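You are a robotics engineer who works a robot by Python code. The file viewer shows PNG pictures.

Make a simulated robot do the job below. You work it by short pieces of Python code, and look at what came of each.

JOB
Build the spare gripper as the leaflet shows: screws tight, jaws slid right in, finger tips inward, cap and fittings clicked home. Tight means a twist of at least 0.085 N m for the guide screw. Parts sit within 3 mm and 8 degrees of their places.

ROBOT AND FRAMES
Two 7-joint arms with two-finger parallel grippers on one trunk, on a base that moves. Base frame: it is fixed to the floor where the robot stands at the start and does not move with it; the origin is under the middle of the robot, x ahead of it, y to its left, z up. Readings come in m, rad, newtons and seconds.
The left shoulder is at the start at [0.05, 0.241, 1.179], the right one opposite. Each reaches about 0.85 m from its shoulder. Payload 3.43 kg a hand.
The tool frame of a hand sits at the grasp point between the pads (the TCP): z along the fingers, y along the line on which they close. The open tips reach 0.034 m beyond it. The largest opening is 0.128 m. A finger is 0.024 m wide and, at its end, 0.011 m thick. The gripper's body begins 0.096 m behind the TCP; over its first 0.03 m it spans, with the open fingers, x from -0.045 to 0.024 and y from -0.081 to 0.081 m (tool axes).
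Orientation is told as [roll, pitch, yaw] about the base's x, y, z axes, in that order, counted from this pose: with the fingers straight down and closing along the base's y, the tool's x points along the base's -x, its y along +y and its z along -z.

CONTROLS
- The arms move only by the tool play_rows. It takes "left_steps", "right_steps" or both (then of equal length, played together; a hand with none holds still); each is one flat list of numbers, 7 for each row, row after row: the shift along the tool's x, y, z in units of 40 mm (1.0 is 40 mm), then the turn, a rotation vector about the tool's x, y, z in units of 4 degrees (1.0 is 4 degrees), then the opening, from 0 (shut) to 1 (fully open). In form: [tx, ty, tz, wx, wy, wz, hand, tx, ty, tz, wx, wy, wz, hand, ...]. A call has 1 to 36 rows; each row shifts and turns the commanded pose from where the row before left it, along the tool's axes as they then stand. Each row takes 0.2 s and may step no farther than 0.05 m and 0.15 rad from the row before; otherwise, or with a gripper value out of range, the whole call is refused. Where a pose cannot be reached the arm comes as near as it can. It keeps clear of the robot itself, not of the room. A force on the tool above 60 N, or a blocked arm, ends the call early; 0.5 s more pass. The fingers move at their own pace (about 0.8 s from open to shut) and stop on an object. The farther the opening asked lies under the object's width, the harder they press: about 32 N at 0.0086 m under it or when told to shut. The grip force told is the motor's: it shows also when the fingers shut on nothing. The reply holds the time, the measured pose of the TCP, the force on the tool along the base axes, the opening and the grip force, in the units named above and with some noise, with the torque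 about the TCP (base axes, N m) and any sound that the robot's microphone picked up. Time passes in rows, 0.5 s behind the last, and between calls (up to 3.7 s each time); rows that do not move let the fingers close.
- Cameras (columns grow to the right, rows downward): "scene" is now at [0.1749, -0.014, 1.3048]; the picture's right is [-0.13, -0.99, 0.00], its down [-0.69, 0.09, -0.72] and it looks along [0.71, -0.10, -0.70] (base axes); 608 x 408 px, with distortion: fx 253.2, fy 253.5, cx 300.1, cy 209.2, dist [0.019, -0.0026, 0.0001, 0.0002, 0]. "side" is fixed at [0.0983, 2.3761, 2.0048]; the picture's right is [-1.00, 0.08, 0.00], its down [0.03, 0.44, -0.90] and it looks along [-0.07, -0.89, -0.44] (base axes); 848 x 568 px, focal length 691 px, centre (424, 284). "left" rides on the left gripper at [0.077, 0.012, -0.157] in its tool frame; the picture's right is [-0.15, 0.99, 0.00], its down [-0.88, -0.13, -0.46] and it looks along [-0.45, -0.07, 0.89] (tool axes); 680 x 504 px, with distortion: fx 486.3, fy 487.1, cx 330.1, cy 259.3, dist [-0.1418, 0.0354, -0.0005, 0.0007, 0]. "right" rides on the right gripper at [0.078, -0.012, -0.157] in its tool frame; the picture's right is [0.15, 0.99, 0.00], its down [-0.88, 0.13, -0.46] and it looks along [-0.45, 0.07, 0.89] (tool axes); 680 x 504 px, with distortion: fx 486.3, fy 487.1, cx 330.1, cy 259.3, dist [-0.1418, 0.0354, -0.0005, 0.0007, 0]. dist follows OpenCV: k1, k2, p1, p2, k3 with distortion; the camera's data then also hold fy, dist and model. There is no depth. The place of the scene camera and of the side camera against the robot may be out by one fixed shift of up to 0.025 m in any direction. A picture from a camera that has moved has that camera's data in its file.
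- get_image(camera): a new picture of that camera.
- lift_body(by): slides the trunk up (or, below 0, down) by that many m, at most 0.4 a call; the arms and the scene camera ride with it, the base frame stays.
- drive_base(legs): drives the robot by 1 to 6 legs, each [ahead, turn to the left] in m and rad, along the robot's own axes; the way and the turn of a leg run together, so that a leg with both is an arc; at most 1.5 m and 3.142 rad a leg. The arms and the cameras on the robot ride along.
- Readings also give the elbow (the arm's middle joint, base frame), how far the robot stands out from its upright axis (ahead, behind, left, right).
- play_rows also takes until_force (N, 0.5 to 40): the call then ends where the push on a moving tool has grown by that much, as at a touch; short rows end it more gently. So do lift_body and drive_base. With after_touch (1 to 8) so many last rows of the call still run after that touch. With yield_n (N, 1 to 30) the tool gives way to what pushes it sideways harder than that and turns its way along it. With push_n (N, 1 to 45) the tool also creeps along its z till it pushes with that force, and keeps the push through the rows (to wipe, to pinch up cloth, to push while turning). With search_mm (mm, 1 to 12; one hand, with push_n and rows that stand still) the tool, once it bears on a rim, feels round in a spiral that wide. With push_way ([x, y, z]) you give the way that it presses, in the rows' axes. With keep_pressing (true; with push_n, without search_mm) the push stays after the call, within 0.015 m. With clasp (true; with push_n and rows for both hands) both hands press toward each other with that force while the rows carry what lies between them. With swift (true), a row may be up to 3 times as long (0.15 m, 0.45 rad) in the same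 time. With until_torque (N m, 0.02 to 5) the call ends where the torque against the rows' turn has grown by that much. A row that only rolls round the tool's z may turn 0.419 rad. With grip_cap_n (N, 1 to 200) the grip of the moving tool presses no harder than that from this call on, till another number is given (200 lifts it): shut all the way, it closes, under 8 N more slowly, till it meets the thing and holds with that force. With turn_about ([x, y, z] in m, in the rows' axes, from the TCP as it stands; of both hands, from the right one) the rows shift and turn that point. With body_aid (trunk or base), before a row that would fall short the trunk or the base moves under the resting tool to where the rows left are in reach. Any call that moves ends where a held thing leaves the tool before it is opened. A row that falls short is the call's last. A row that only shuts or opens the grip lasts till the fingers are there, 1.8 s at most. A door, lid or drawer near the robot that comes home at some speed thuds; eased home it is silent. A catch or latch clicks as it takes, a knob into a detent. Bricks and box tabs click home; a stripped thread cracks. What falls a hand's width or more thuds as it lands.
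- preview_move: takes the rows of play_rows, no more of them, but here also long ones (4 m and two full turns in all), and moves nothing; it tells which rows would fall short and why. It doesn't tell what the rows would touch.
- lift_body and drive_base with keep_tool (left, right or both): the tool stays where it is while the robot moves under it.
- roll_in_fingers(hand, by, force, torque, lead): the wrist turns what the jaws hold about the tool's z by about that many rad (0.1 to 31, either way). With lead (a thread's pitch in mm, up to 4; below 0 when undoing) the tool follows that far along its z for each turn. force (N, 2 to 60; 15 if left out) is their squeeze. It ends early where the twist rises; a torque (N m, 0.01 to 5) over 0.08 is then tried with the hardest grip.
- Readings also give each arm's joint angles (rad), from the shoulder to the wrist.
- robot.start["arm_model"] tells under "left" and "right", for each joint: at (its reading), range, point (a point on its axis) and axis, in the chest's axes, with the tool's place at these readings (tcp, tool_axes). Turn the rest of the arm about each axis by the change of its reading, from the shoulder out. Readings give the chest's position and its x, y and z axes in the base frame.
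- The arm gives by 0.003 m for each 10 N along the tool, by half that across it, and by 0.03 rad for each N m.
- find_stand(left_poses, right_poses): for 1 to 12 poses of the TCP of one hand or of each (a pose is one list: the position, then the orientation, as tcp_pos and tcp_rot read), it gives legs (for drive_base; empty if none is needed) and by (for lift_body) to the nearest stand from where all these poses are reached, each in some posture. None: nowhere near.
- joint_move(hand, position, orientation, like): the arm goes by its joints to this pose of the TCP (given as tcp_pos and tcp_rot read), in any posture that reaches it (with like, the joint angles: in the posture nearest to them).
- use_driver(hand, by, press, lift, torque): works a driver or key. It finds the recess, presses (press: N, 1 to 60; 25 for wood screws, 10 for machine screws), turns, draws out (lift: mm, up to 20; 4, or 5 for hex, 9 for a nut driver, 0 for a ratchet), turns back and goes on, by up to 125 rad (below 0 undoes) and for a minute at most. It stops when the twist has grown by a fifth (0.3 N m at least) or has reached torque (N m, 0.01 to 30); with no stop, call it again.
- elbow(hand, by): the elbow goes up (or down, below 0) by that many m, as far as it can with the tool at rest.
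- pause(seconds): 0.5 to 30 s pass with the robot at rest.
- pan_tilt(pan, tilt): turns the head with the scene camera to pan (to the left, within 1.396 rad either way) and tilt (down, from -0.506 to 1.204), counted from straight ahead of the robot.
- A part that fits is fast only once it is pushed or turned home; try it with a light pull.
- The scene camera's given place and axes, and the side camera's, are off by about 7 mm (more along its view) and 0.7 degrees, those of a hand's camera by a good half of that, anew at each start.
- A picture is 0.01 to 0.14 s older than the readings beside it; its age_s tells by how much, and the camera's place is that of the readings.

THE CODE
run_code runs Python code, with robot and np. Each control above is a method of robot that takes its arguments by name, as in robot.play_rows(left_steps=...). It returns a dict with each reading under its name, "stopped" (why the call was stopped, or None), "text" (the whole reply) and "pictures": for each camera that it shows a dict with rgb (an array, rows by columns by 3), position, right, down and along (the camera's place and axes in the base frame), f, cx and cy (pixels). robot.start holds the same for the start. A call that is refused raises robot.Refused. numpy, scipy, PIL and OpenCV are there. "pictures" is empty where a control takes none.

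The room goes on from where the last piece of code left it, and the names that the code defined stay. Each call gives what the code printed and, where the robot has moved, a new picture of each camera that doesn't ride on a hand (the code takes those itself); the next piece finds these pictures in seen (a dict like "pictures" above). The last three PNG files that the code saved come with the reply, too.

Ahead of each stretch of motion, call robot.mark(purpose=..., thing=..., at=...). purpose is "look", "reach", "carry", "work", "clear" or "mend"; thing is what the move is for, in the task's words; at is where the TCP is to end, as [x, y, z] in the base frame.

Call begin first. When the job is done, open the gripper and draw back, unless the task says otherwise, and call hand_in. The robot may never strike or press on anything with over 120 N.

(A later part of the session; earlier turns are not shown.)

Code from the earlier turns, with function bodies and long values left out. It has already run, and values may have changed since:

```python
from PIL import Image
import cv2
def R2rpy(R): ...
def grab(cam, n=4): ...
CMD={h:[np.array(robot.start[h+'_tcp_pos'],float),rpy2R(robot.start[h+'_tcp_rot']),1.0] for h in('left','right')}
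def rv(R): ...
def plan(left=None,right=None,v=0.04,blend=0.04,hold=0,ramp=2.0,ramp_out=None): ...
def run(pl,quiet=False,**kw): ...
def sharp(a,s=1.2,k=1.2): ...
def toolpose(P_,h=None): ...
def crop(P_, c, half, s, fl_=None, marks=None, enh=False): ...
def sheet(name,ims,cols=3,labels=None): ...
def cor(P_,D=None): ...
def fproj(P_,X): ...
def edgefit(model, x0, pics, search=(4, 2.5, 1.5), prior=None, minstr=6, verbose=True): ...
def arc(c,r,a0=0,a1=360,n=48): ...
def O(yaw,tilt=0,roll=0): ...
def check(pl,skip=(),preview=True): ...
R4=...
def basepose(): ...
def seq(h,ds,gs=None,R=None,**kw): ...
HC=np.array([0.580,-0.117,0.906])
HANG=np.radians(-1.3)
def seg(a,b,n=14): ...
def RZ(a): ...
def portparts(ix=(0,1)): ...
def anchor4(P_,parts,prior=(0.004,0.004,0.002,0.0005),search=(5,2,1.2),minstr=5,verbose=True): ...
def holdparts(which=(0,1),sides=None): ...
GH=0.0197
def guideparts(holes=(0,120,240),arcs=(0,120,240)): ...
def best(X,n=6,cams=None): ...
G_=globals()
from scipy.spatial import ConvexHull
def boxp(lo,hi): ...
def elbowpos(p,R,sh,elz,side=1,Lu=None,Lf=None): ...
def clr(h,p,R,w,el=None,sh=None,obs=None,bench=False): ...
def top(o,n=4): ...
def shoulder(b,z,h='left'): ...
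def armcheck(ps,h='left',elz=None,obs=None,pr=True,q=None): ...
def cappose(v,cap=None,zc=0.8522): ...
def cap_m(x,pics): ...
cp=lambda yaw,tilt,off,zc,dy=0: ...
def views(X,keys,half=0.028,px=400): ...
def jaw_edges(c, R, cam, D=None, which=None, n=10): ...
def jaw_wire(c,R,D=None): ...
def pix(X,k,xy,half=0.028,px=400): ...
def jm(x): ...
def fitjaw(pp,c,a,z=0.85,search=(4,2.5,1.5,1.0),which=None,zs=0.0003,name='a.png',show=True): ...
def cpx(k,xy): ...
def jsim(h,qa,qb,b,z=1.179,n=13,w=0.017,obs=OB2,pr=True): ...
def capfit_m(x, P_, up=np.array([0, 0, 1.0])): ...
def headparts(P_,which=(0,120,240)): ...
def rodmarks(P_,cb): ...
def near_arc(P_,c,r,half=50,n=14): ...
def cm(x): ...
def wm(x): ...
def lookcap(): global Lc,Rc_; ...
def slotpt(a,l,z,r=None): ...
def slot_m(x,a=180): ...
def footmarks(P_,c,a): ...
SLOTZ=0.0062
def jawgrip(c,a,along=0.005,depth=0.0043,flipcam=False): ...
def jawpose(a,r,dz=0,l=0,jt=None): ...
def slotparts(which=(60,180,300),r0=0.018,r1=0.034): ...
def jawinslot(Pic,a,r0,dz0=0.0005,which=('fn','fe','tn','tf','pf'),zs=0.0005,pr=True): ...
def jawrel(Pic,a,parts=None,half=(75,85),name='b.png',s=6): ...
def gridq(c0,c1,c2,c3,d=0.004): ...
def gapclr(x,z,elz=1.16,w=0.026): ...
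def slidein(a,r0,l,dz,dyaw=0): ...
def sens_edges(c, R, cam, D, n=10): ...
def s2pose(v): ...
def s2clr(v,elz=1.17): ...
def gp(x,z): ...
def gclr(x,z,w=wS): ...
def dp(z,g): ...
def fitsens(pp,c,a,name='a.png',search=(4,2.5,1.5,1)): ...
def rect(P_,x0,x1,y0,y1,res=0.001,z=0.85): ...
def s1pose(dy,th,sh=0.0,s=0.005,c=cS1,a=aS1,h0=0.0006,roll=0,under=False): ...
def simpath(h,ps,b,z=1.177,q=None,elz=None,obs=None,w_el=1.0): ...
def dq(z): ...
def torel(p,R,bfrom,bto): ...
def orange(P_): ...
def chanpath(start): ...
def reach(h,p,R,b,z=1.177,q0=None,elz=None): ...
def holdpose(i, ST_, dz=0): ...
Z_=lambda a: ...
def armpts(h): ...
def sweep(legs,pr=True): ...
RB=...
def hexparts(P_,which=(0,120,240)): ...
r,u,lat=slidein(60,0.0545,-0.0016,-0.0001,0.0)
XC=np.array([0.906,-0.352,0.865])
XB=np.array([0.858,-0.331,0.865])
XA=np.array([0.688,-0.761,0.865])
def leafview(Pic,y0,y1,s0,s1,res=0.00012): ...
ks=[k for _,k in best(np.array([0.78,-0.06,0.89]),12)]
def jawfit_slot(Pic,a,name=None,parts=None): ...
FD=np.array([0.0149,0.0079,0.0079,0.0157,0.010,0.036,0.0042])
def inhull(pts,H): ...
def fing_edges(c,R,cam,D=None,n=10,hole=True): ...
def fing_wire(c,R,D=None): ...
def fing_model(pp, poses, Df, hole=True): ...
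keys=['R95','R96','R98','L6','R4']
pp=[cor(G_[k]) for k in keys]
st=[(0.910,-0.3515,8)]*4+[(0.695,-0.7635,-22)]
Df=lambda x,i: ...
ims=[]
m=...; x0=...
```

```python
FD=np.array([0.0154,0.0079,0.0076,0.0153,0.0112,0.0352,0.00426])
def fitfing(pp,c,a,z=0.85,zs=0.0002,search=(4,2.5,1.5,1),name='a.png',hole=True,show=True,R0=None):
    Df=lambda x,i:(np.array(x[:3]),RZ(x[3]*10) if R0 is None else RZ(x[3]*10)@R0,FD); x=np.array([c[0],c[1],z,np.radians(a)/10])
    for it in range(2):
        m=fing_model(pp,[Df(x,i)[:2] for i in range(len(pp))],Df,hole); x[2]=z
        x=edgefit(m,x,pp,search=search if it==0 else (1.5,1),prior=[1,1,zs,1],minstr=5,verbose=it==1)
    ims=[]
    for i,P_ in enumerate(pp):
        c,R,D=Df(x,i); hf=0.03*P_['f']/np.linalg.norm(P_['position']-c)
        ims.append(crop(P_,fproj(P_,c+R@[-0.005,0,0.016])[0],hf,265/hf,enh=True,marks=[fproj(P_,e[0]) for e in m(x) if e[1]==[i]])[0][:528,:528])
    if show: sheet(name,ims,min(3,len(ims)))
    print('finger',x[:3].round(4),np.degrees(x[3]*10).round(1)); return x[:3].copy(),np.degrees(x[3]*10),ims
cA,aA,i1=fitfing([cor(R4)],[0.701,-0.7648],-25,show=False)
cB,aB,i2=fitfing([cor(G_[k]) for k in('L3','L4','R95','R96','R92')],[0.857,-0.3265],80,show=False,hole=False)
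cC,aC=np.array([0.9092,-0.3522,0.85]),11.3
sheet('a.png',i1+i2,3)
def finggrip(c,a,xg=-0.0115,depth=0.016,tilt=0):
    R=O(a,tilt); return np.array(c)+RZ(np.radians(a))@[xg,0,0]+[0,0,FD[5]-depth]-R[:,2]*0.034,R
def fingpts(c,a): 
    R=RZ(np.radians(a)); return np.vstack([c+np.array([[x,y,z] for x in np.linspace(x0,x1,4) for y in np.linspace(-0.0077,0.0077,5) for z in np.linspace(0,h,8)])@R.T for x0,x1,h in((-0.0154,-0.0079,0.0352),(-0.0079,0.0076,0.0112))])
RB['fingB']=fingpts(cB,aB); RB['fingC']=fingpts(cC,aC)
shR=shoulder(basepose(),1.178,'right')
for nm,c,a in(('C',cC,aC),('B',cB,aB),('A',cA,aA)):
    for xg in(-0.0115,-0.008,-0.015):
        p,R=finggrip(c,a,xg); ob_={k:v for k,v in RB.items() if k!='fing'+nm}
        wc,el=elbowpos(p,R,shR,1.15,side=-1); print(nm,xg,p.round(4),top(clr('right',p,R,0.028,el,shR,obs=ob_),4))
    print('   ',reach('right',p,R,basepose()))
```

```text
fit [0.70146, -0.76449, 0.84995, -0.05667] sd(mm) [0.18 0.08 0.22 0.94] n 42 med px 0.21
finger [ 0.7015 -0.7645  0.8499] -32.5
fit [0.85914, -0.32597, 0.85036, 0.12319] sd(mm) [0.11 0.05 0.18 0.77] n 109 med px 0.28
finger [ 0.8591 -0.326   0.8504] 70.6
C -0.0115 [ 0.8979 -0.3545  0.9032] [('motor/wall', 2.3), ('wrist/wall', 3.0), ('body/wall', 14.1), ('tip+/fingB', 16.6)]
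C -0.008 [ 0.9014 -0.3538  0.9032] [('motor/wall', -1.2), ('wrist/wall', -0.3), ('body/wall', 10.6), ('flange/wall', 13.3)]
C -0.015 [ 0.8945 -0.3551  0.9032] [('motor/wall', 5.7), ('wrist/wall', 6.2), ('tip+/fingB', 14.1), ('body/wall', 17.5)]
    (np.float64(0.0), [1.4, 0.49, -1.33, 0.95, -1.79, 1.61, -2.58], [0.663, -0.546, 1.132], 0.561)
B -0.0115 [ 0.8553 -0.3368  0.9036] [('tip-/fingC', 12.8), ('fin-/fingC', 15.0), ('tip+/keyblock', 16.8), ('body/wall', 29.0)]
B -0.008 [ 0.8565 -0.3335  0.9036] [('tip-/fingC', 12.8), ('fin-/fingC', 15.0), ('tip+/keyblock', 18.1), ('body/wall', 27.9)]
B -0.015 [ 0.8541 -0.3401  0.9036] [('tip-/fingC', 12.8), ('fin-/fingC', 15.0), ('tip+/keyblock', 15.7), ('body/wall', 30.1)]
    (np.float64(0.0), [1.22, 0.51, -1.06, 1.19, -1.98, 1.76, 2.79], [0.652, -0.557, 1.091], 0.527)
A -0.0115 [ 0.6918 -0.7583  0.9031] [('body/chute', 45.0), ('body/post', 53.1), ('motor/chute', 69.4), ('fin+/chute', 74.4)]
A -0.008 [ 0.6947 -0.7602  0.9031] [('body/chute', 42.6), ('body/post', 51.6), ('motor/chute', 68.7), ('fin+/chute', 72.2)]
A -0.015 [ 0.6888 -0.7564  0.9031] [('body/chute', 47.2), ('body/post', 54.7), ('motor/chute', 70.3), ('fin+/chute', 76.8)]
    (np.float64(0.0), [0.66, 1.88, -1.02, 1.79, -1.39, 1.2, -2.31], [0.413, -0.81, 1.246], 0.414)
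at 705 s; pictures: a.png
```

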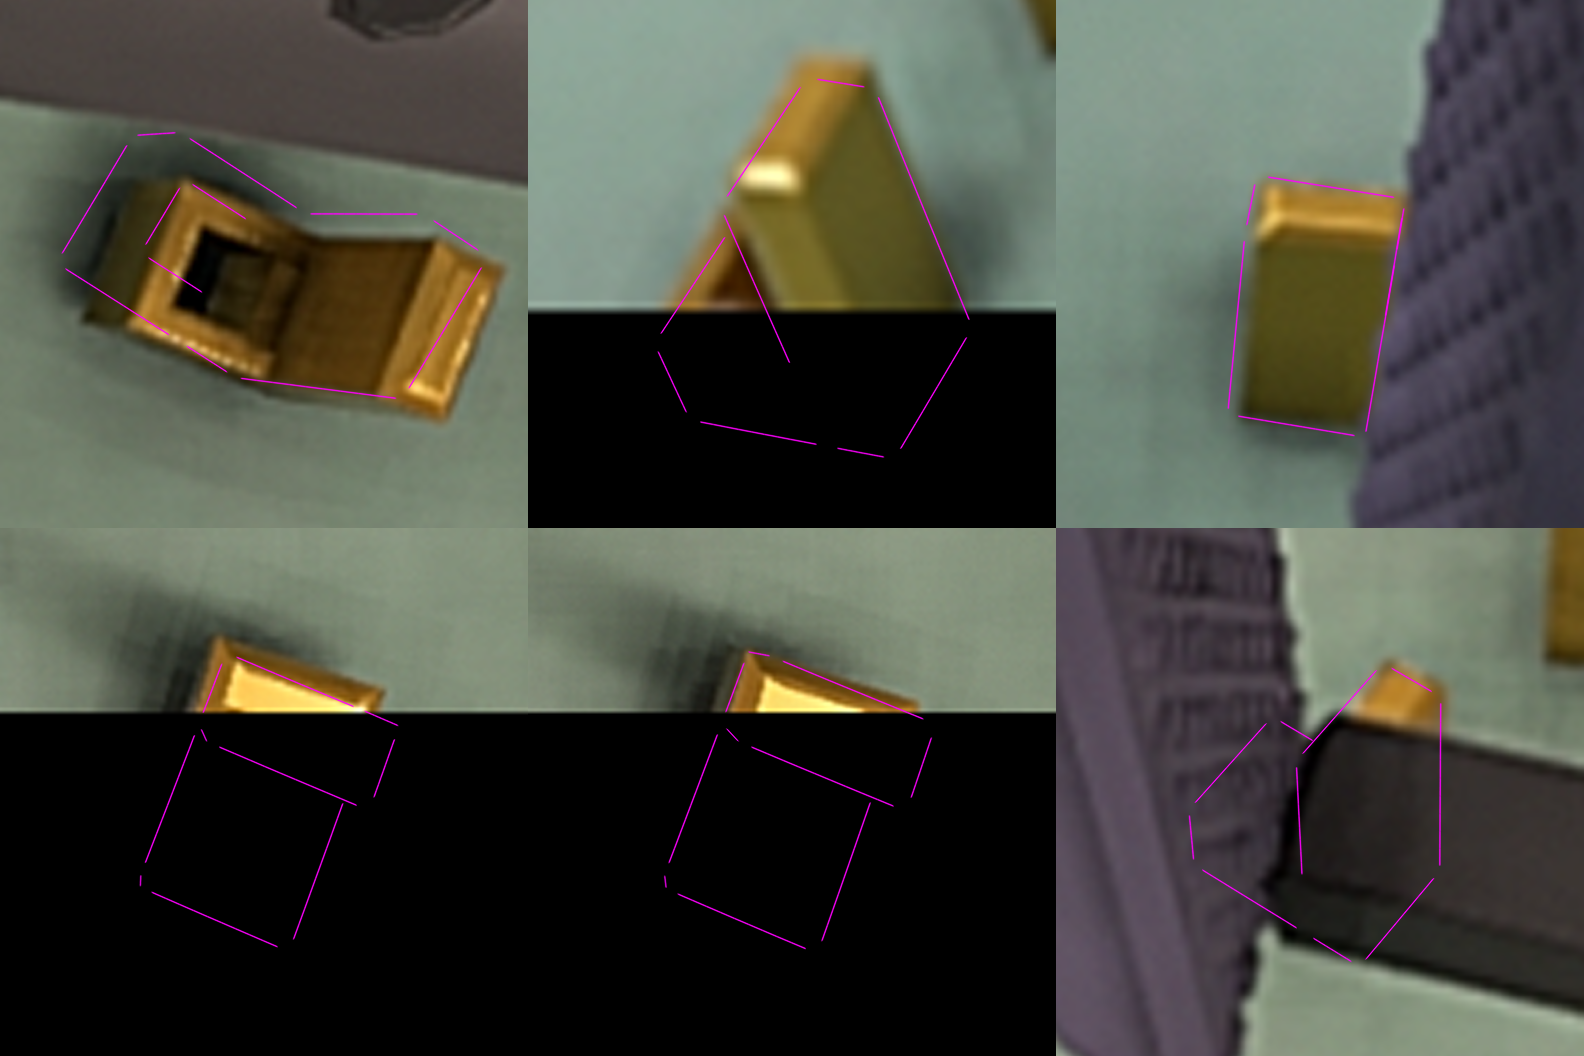

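```python
cB=np.array([0.8595,-0.3265,0.85]); aB=72.0
def finggripT(c,a,depth=0.013):
    R=O(a-90); return np.array(c)+RZ(np.radians(a))@[-0.01165,0,0]+[0,0,FD[5]-depth+0.034],R
pB,RBg=finggripT(cB,aB); gB=0.022/0.128
p0=CMD['right'][0].copy(); Rc=CMD['right'][1].copy(); g1=0.0168/0.128
rel_=[(p0+u*0.0008,Rc,g1)]*3
sv=CMD['right']; CMD['right']=list(rel_[-1]); q0=rel_[-1][0]
pl=plan(right=[(q0+[0,0,0.045],Rc,g1),(np.array([0.70,-0.25,0.99]),O(10),gB),(np.array([0.80,-0.33,0.965]),O(-15),gB),(pB+[-0.003,0,0.04],RBg,gB),(pB+[0,0,0.02],RBg,gB)],v=0.04,blend=0.03,hold=1,ramp_out=2.5)
CMD['right']=sv
o=armcheck(pl['right']+[(pB,RBg,gB)],'right',obs={k:v for k,v in RB.items() if k!='fingB'},pr=False,elz=1.16); print([x[3][0] for x in o]); print(o[-1])
ok=check({'right':rel_+pl['right']},skip=('fingB','jawR'))
if ok and min(x[3][0][1] for x in o)>12:
    robot.mark(purpose='clear',thing='jaw',at=(q0+[0,0,0.04]).tolist())
    r=run({'right':rel_+pl['right'][:2]},quiet=True)
    R103=grab('right',3)
    robot.mark(purpose='reach',thing='finger',at=pB.tolist())
    r=run({'right':pl['right'][2:]}); print(r['right_joint angles'],r['right_elbow'])
    R104=grab('right')
    c,a,ims=fitfing([cor(R104)],cB,aB,show=False); p,R=toolpose(R104); print(p.round(4),CMD['right'][0].round(4))
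    x,im=jawfit_slot(R103,60); print(x)
    sheet('b.png',ims+[im],2); Image.fromarray(crop(R104,(340,252),(340,252),2)[0]).save('a.png')
```

```text
[('elbow/orange', 164.5), ('elbow/orange', 167.2), ('elbow/orange', 150.5), ('elbow/orange', 128.8), ('elbow/orange', 110.1), ('elbow/orange', 95.5), ('elbow/orange', 85.2), ('elbow/orange', 79.7), ('elbow/orange', 79.3), ('tip+/leaflet', 55.2), ('tip+/leaflet', 54.1), ('body/leaflet', 47.7), ('body/leaflet', 40.9), ('tip+/fingC', 32.2), ('tip+/fingC', 28.5), ('tip+/fingC', 28.5), ('tip-/keyblock', 27.5)]
(16, 0.0, [0.662, -0.567, 1.16], [('tip-/keyblock', 27.5), ('tip+/fingC', 27.6), ('tip-/fingC', 29.0)], [1.5, 0.56, -1.57, 1.18, -1.62, 1.51, -1.89])
right 19 rows; min clearance [(14.7, 'rod', 7, 0), (14.7, 'rod', 7, 1), (14.7, 'rod', 7, 2)]
every row is in reach
right pos [ 0.8558 -0.3399  0.9243] rpy [  0.1   0.2 -17.9] err mm [-0.1 -2.3 -1.9] F [0.0, 0.5, -0.4] T [-0.04, 0.01, 0.0] w 0.021 gf 0.0
  t 709.5 stopped: None | base [0.2348, -0.2985, 0.318] chest z 1.1801 ["right joints allow a turn about the tool's z of: [4.887, -1.047]", 'stops so far: 3']
[1.484, 0.562, -1.48, 1.183, -1.653, 1.583, -1.895] [0.6601, -0.5675, 1.1588]
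fit [0.8602, -0.3272, 0.84997, 0.13193] sd(mm) [0.1  0.05 0.2  0.64] n 86 med px 0.13
finger [ 0.8602 -0.3272  0.85  ] 75.6
[ 0.8557 -0.3409  0.9242] [ 0.8559 -0.3376  0.9262]
[ 0.0261 -0.0007]
at 710 s; pictures: scene, side, b.png, a.png
```

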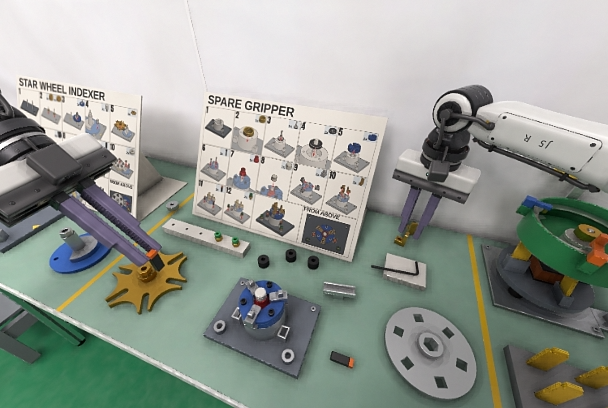

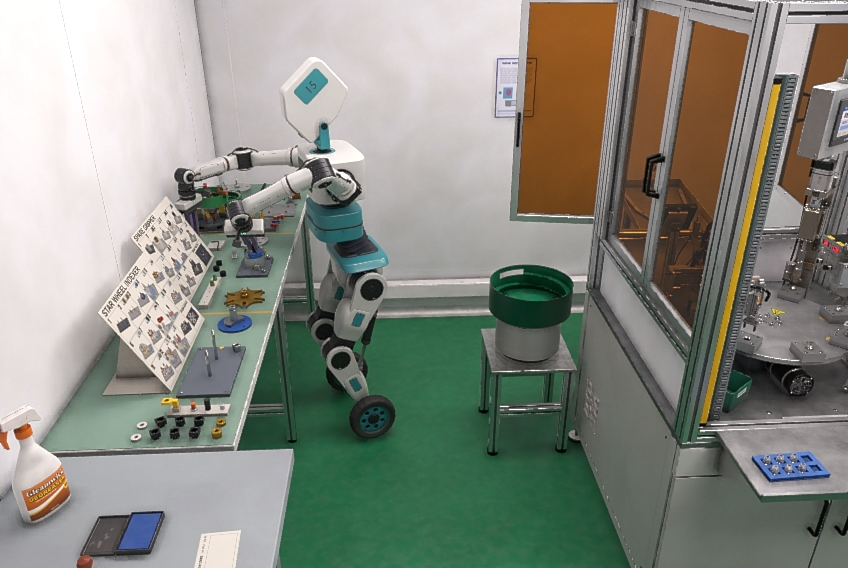

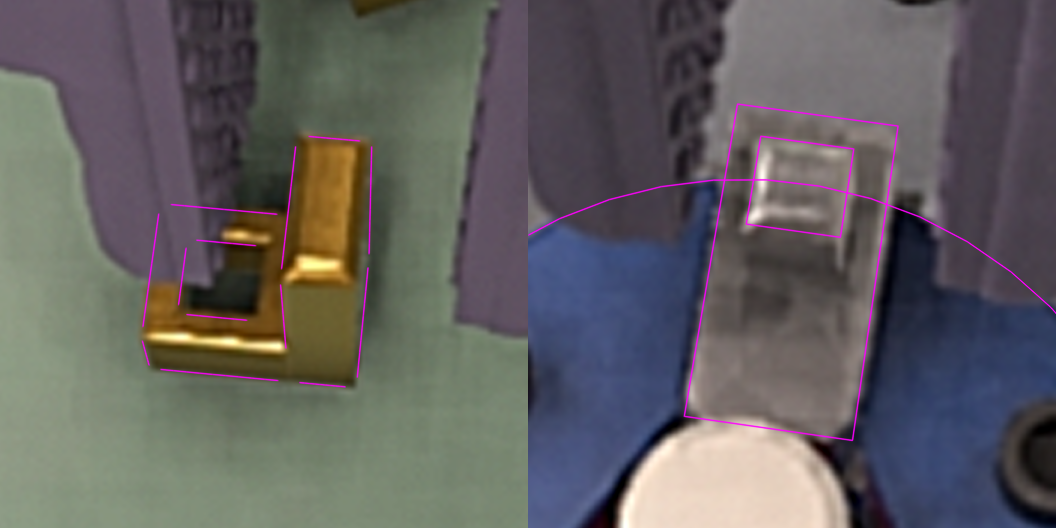

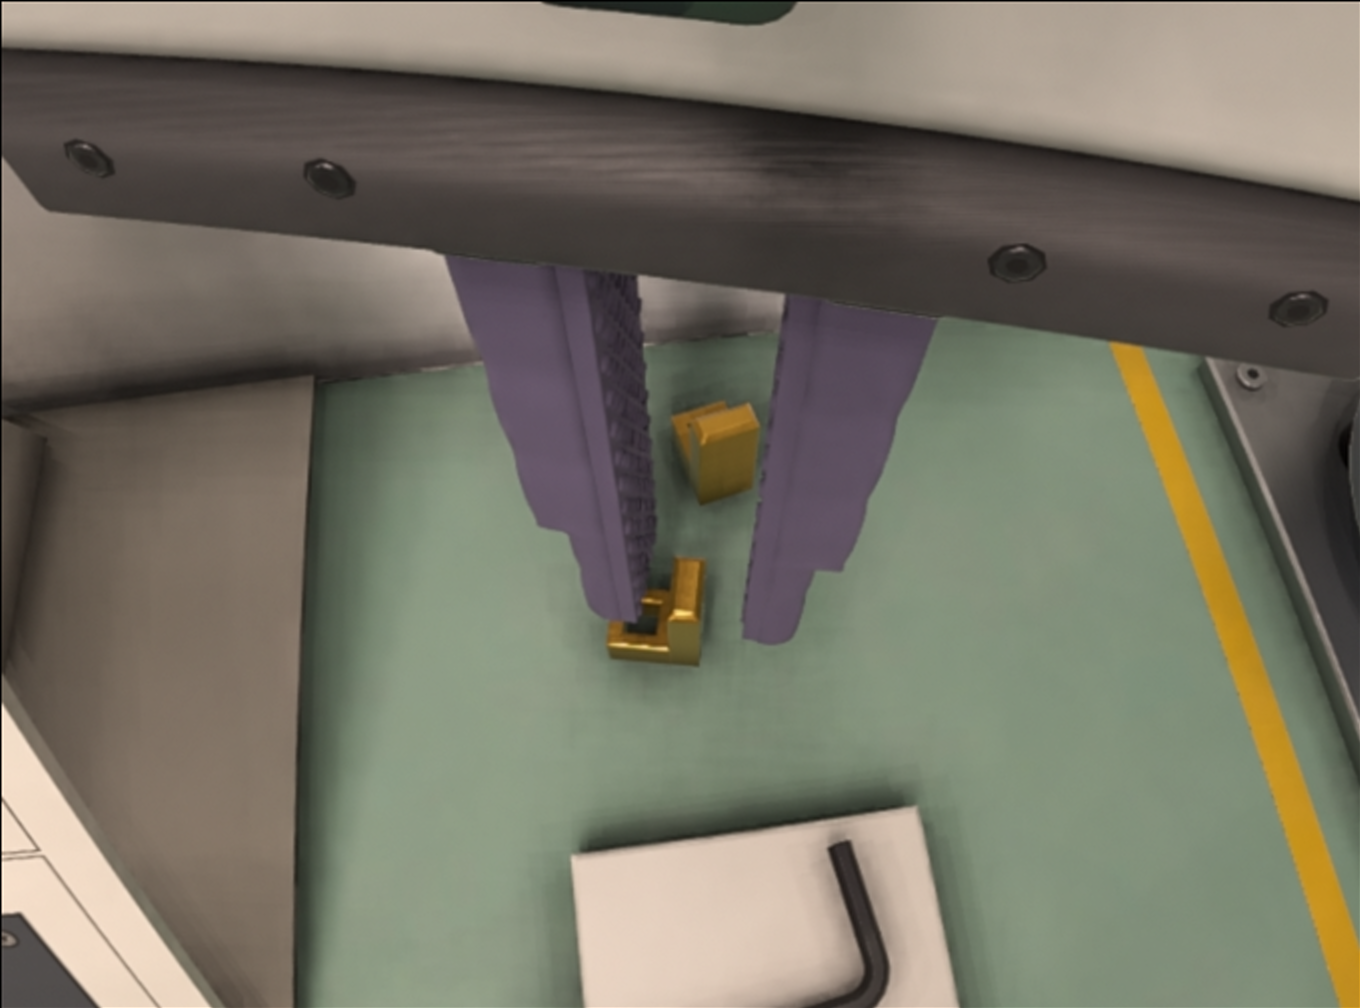

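```python
off=CMD['right'][0]-toolpose(R104)[0]
pB,RBg=finggripT(c,a); pB=pB+off
pl=plan(right=[(pB+[0,0,0.011],RBg,gB),(pB,RBg,0.018/0.128)],v=0.01,blend=0.004)
pl['right']+=[(pB,RBg,0.012/0.128),(pB,RBg,0),(pB,RBg,0),(pB,RBg,0)]
robot.mark(purpose='reach',thing='finger',at=pB.tolist())
r=run(pl)
R105=grab('right'); p,R=toolpose(R105)
c,a,ims=fitfing([cor(R105)],c+(p-(pB-off))*[1,1,0],a,hole=False,search=(3,2,1.2)); print(p.round(4),r['right_tcp_pos'])
FT=((c-p)@R,R.T@RZ(np.radians(a))); print(FT)
```

```text
right pos [ 0.8572 -0.3358  0.9069] rpy [  0.2   0.1 -14.4] err mm [-0.3 -0.6 -1.3] F [0.8, -0.8, 0.6] T [0.0, -0.02, -0.01] w 0.0063 gf 32.0
  t 711.9 stopped: None | base [0.2348, -0.2984, 0.318] chest z 1.1801 ["right joints allow a turn about the tool's z of: [4.887, -1.047]", 'stops so far: 3']
fit [0.85993, -0.32456, 0.85004, 0.13601] sd(mm) [0.11 0.07 0.21 0.84] n 45 med px 0.13
finger [ 0.8599 -0.3246  0.85  ] 77.9
[ 0.8563 -0.336   0.9068] [0.8572, -0.3358, 0.9069]
(array([-0.0007,  0.0117,  0.0567]), array([[ 0.0421,  0.9991,  0.0013],
       [ 0.9991, -0.0421,  0.0034],
       [ 0.0035,  0.0012, -1.    ]]))
at 712 s; pictures: scene, side, a.png
```

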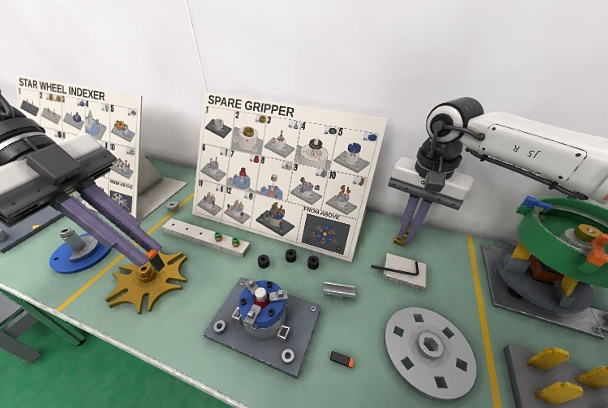

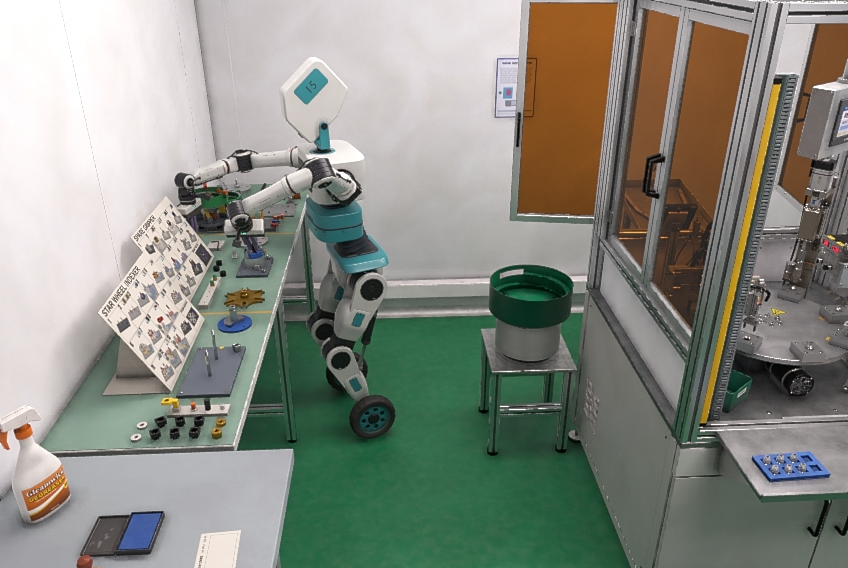

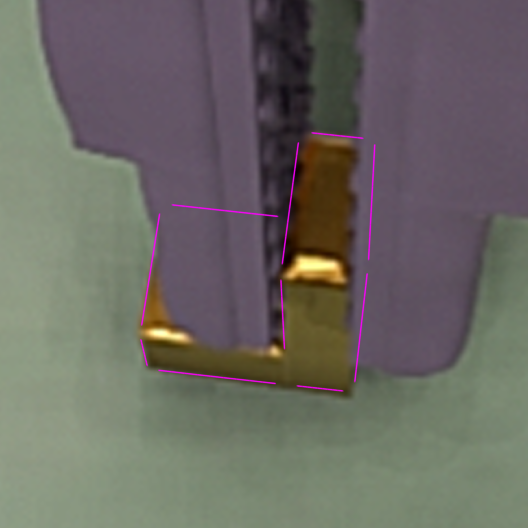

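```python
p,R=toolpose(R105); yaw=np.degrees(R2rpy(R))[2]
Df=lambda x,i:(np.array([x[0],x[1],0.85]),RZ(np.radians(yaw+90)),FD)
m=fing_model([cor(R105)],[Df(c,0)[:2]],Df,hole=False); x=edgefit(m,c[:2],[cor(R105)],search=(2,1.2)); cc=np.array([x[0],x[1],0.85])
FT=((cc-p)@R,R.T@RZ(np.radians(yaw+90))); print(FT[0])
FT=(np.array([FT[0][0],0.0116,0.0568]),np.array([[0,1.,0],[1,0,0],[0,0,-1]]))
JTOP=SLOTZ+0.0193; PTOP=SLOTZ+0.0282
def fingpose(a,dz,r=0.0301,l=0.0):
    Rf=RZ(HANG+np.radians(a)); c=HC+Rf@[r,l,0]+[0,0,JTOP+dz]; R=Rf@FT[1].T; return c-R@FT[0],R
pe,Re=fingpose(60,0.0089+0.004); p0=CMD['right'][0].copy(); R0_=CMD['right'][1].copy(); print(pe,np.degrees(R2rpy(Re)))
pl=plan(right=[(p0+[0,0,0.035],R0_,0),(np.array([0.79,-0.315,0.99]),O(-18),0),(np.array([0.66,-0.15,1.025]),O(-28),0),(pe+[0.004,0,0.018],Re,0),(pe,Re,0)],v=0.04,blend=0.03,hold=1,ramp_out=2.5)
o=armcheck(pl['right'],'right',obs={k:v for k,v in RB.items() if k!='fingB'},pr=False,elz=1.16); print(min(x[3][0][::-1] for x in o))
for p,R,g_ in pl['right']: c=p+R@FT[0]; print(np.round([np.linalg.norm((c-HC)[:2]),c[2]-HC[2]],3),end=' ')
ok=check(pl,skip=('fingB','jawR'))
if ok:
    robot.mark(purpose='carry',thing='finger',at=fingpose(60,0)[0].tolist())
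    r=run(pl)
    R106=grab('right'); L106=grab('left')
    Image.fromarray(crop(R106,(340,252),(340,252),2)[0]).save('a.png')
```

```text
fit [0.85967, -0.32476] sd(mm) [0.06 0.05] n 62 med px 0.23
[-0.0006  0.0115  0.0568]
[ 0.5891 -0.1009  1.0012] [  0.    0.  -31.3]
(25.0, 'tip-/fingC')
[ 0.349 -0.045] [ 0.345 -0.02 ] [0.319 0.002] [0.291 0.021] [0.258 0.032] [0.223 0.038] [0.188 0.044] [0.154 0.05 ] [0.121 0.056] [0.089 0.06 ] [0.058 0.06 ] [0.034 0.057] [0.031 0.046] [0.03  0.038] [0.03  0.038] right 15 rows; min clearance [(20.2, 'rod', 7, 13), (20.2, 'rod', 7, 14), (22.7, 'fingC', 7, 0)]
every row is in reach
right pos [ 0.5892 -0.0999  1.0023] rpy [  0.1  -0.1 -31.3] err mm [0.1 1.  1.1] F [-0.4, 0.8, -0.4] T [0.0, 0.0, 0.01] w 0.0063 gf 32.5
  t 715.2 stopped: None | base [0.2348, -0.2985, 0.318] chest z 1.1801 ["right joints allow a turn about the tool's z of: [3.84, -2.094]", 'stops so far: 3']
at 715 s; pictures: scene, side, a.png
```

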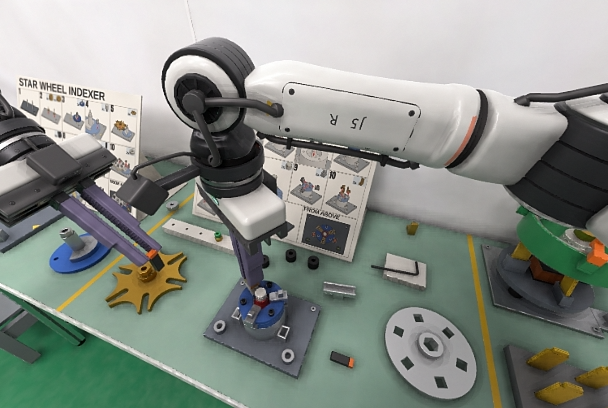

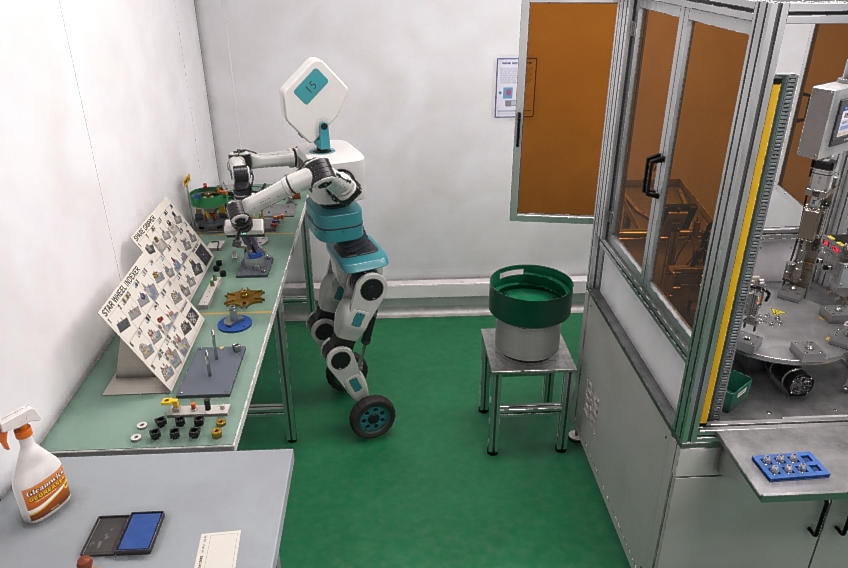

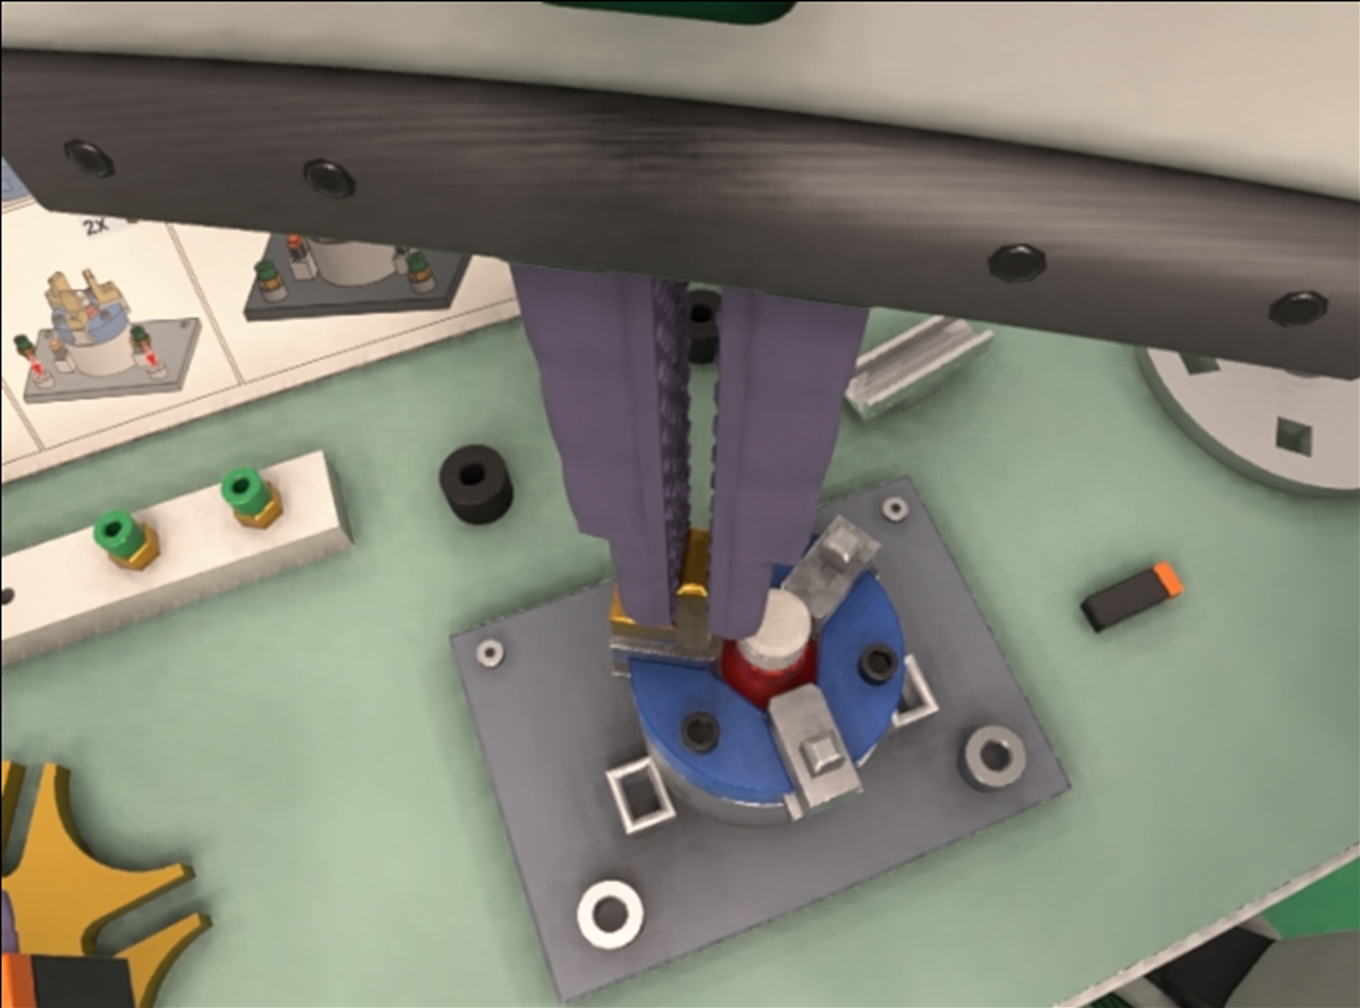

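```python
def fingrel(Pr,Pl,a,name='b.png'):
    A=anchor4(Pr,guideparts(holes=())+portparts(),prior=(0.004,0.004,0.002,0.001),search=(6,3,1.2))
    p,R=A['tool']; c=p+R@FT[0]; Rf=R@FT[1]; Rj=RZ(HANG+np.radians(a)); loc=(c-HC)@Rj-[0,0,JTOP]
    print('hole r,l,dz mm',(loc*1e3).round(2),'finger rpy vs slot',np.degrees(rv(Rj.T@Rf)).round(2))
    cj=HC+Rj@[0.0261,0,0]+[0,0,SLOTZ]; ims=[]
    pics=[(Pr,A)]
    if Pl is not None:
        AL=anchor4(Pl,portparts((0,))+holdparts((0,))+[(arc(HC+[0,0,z],0.0358,75,150,16),) for z in(0.0,GH)],prior=(0.004,0.003,0.002,0.0003),search=(5,2.5,1.2),verbose=False); pics.append((Pl,AL))
    for P_,Q in pics:
        cc=fproj(Q,c*0.5+cj*0.5+[0,0,0.014])[0]; hf=0.03*P_['f']/np.linalg.norm(Q['position']-c)
        for mk in([fproj(Q,e) for e in fing_wire(c,Rf)[:3]+jaw_wire(cj,Rj)[1:]],None):
            ims.append(crop(P_,cc,hf,370/hf,enh=True,marks=mk,fl_=True)[0][:738,:738])
    sheet(name,ims,2); return loc
loc=fingrel(R106,L106,60)
```

```text
fit [0.0007, 0.00054, -0.00112, -0.00013] sd(mm) [0.07 0.07 0.26 0.11] n 107 med px 0.31
hole r,l,dz mm [29.9   0.26 13.64] finger rpy vs slot [-0.02 -0.21  0.07]
at 715 s; pictures: b.png
```

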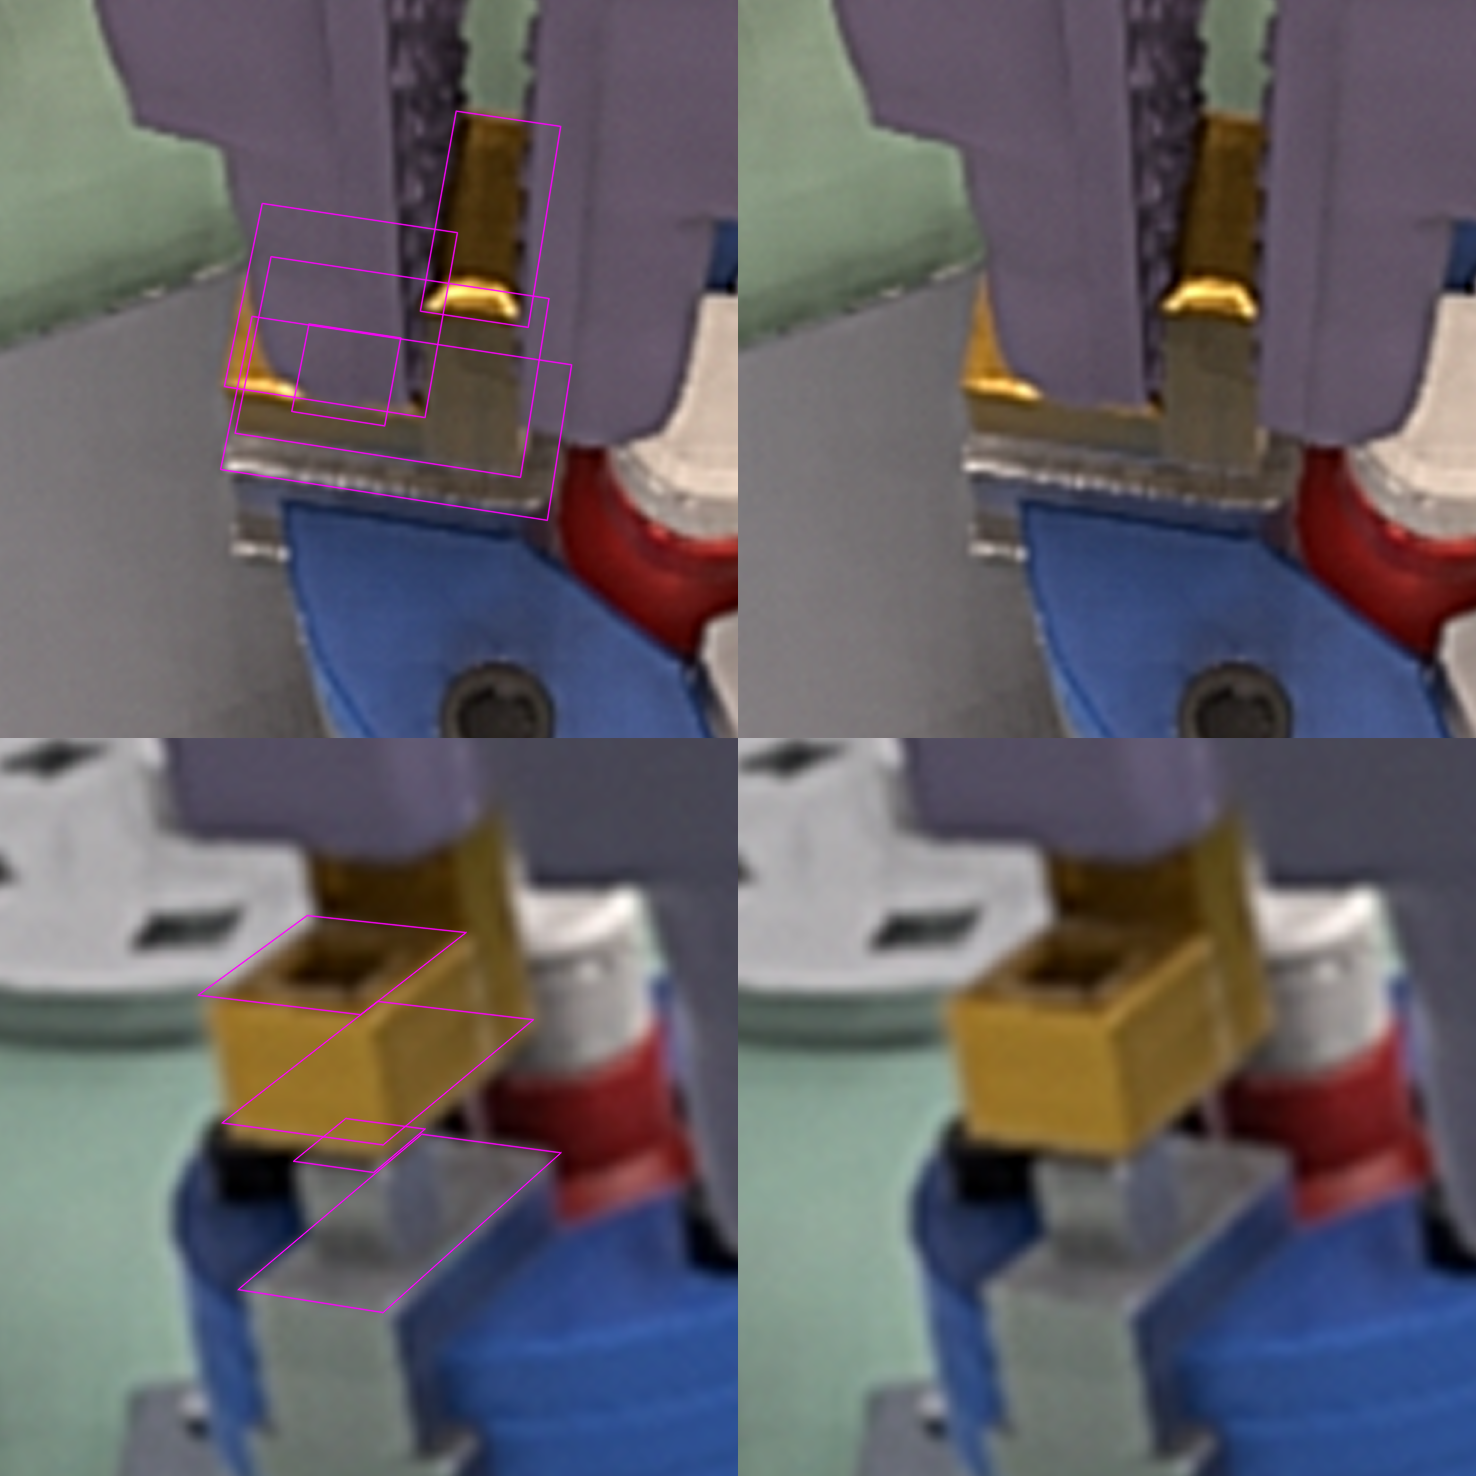

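```python
def seatfing(a,loc,l0=0.0,dzb=0.0007):
    Rj=RZ(HANG+np.radians(a)); cr=Rj@np.array([0.0299-loc[0],l0-loc[1],0]); T=loc[2]-dzb
    zs=[0.0015,0.003]+list(np.arange(0.0042,T-0.0005,0.0014))+[T,T+0.0008,T+0.0015,T+0.002,T+0.002]
    Rn=CMD['right'][1].copy(); pb=CMD['right'][0].copy()
    robot.mark(purpose='work',thing='finger',at=(pb+cr-[0,0,T]).tolist())
    r=seq('right',[cr*(0.7 if i==0 else 1)-[0,0,z] for i,z in enumerate(zs)],until_force=5)
    CMD['right'][1]=Rn; print('went down',round((pb[2]-r['right_tcp_pos'][2])*1e3,1),'of',round(T*1e3,1)); return r
r=seatfing(60,loc)
R107=grab('right'); L107=grab('left'); loc=fingrel(R107,L107,60)
```

```text
right pos [ 0.5913 -0.0983  0.9898] rpy [  0.1  -0.1 -31.3] err mm [1.9 2.7 3.5] F [-0.3, 0.9, 0.5] T [0.0, -0.01, 0.04] w 0.0063 gf 31.5
  t 717.8 stopped: stopped in row 10 (right hand): the force on the tool changed by as much as was asked; the commanded pose now lies on the row's line, as far along as the tool got | base [0.2348, -0.2985, 0.318] chest z 1.1801 ["right joints allow a turn about the tool's z of: [3.84, -2.094]", 'stops so far: 3', "stopped in row 10 (right hand): the force on the tool changed by as much as was asked; the commanded pose now lies on the row's line, as far along as the tool got"]
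went down 11.4 of 12.9
fit [0.001, 0.0015, -0.00011, -0.00015] sd(mm) [0.06 0.07 0.24 0.1 ] n 112 med px 0.27
hole r,l,dz mm [29.38 -0.16  0.62] finger rpy vs slot [-0.01 -0.21  0.14]
at 718 s; pictures: scene, side, b.png
```

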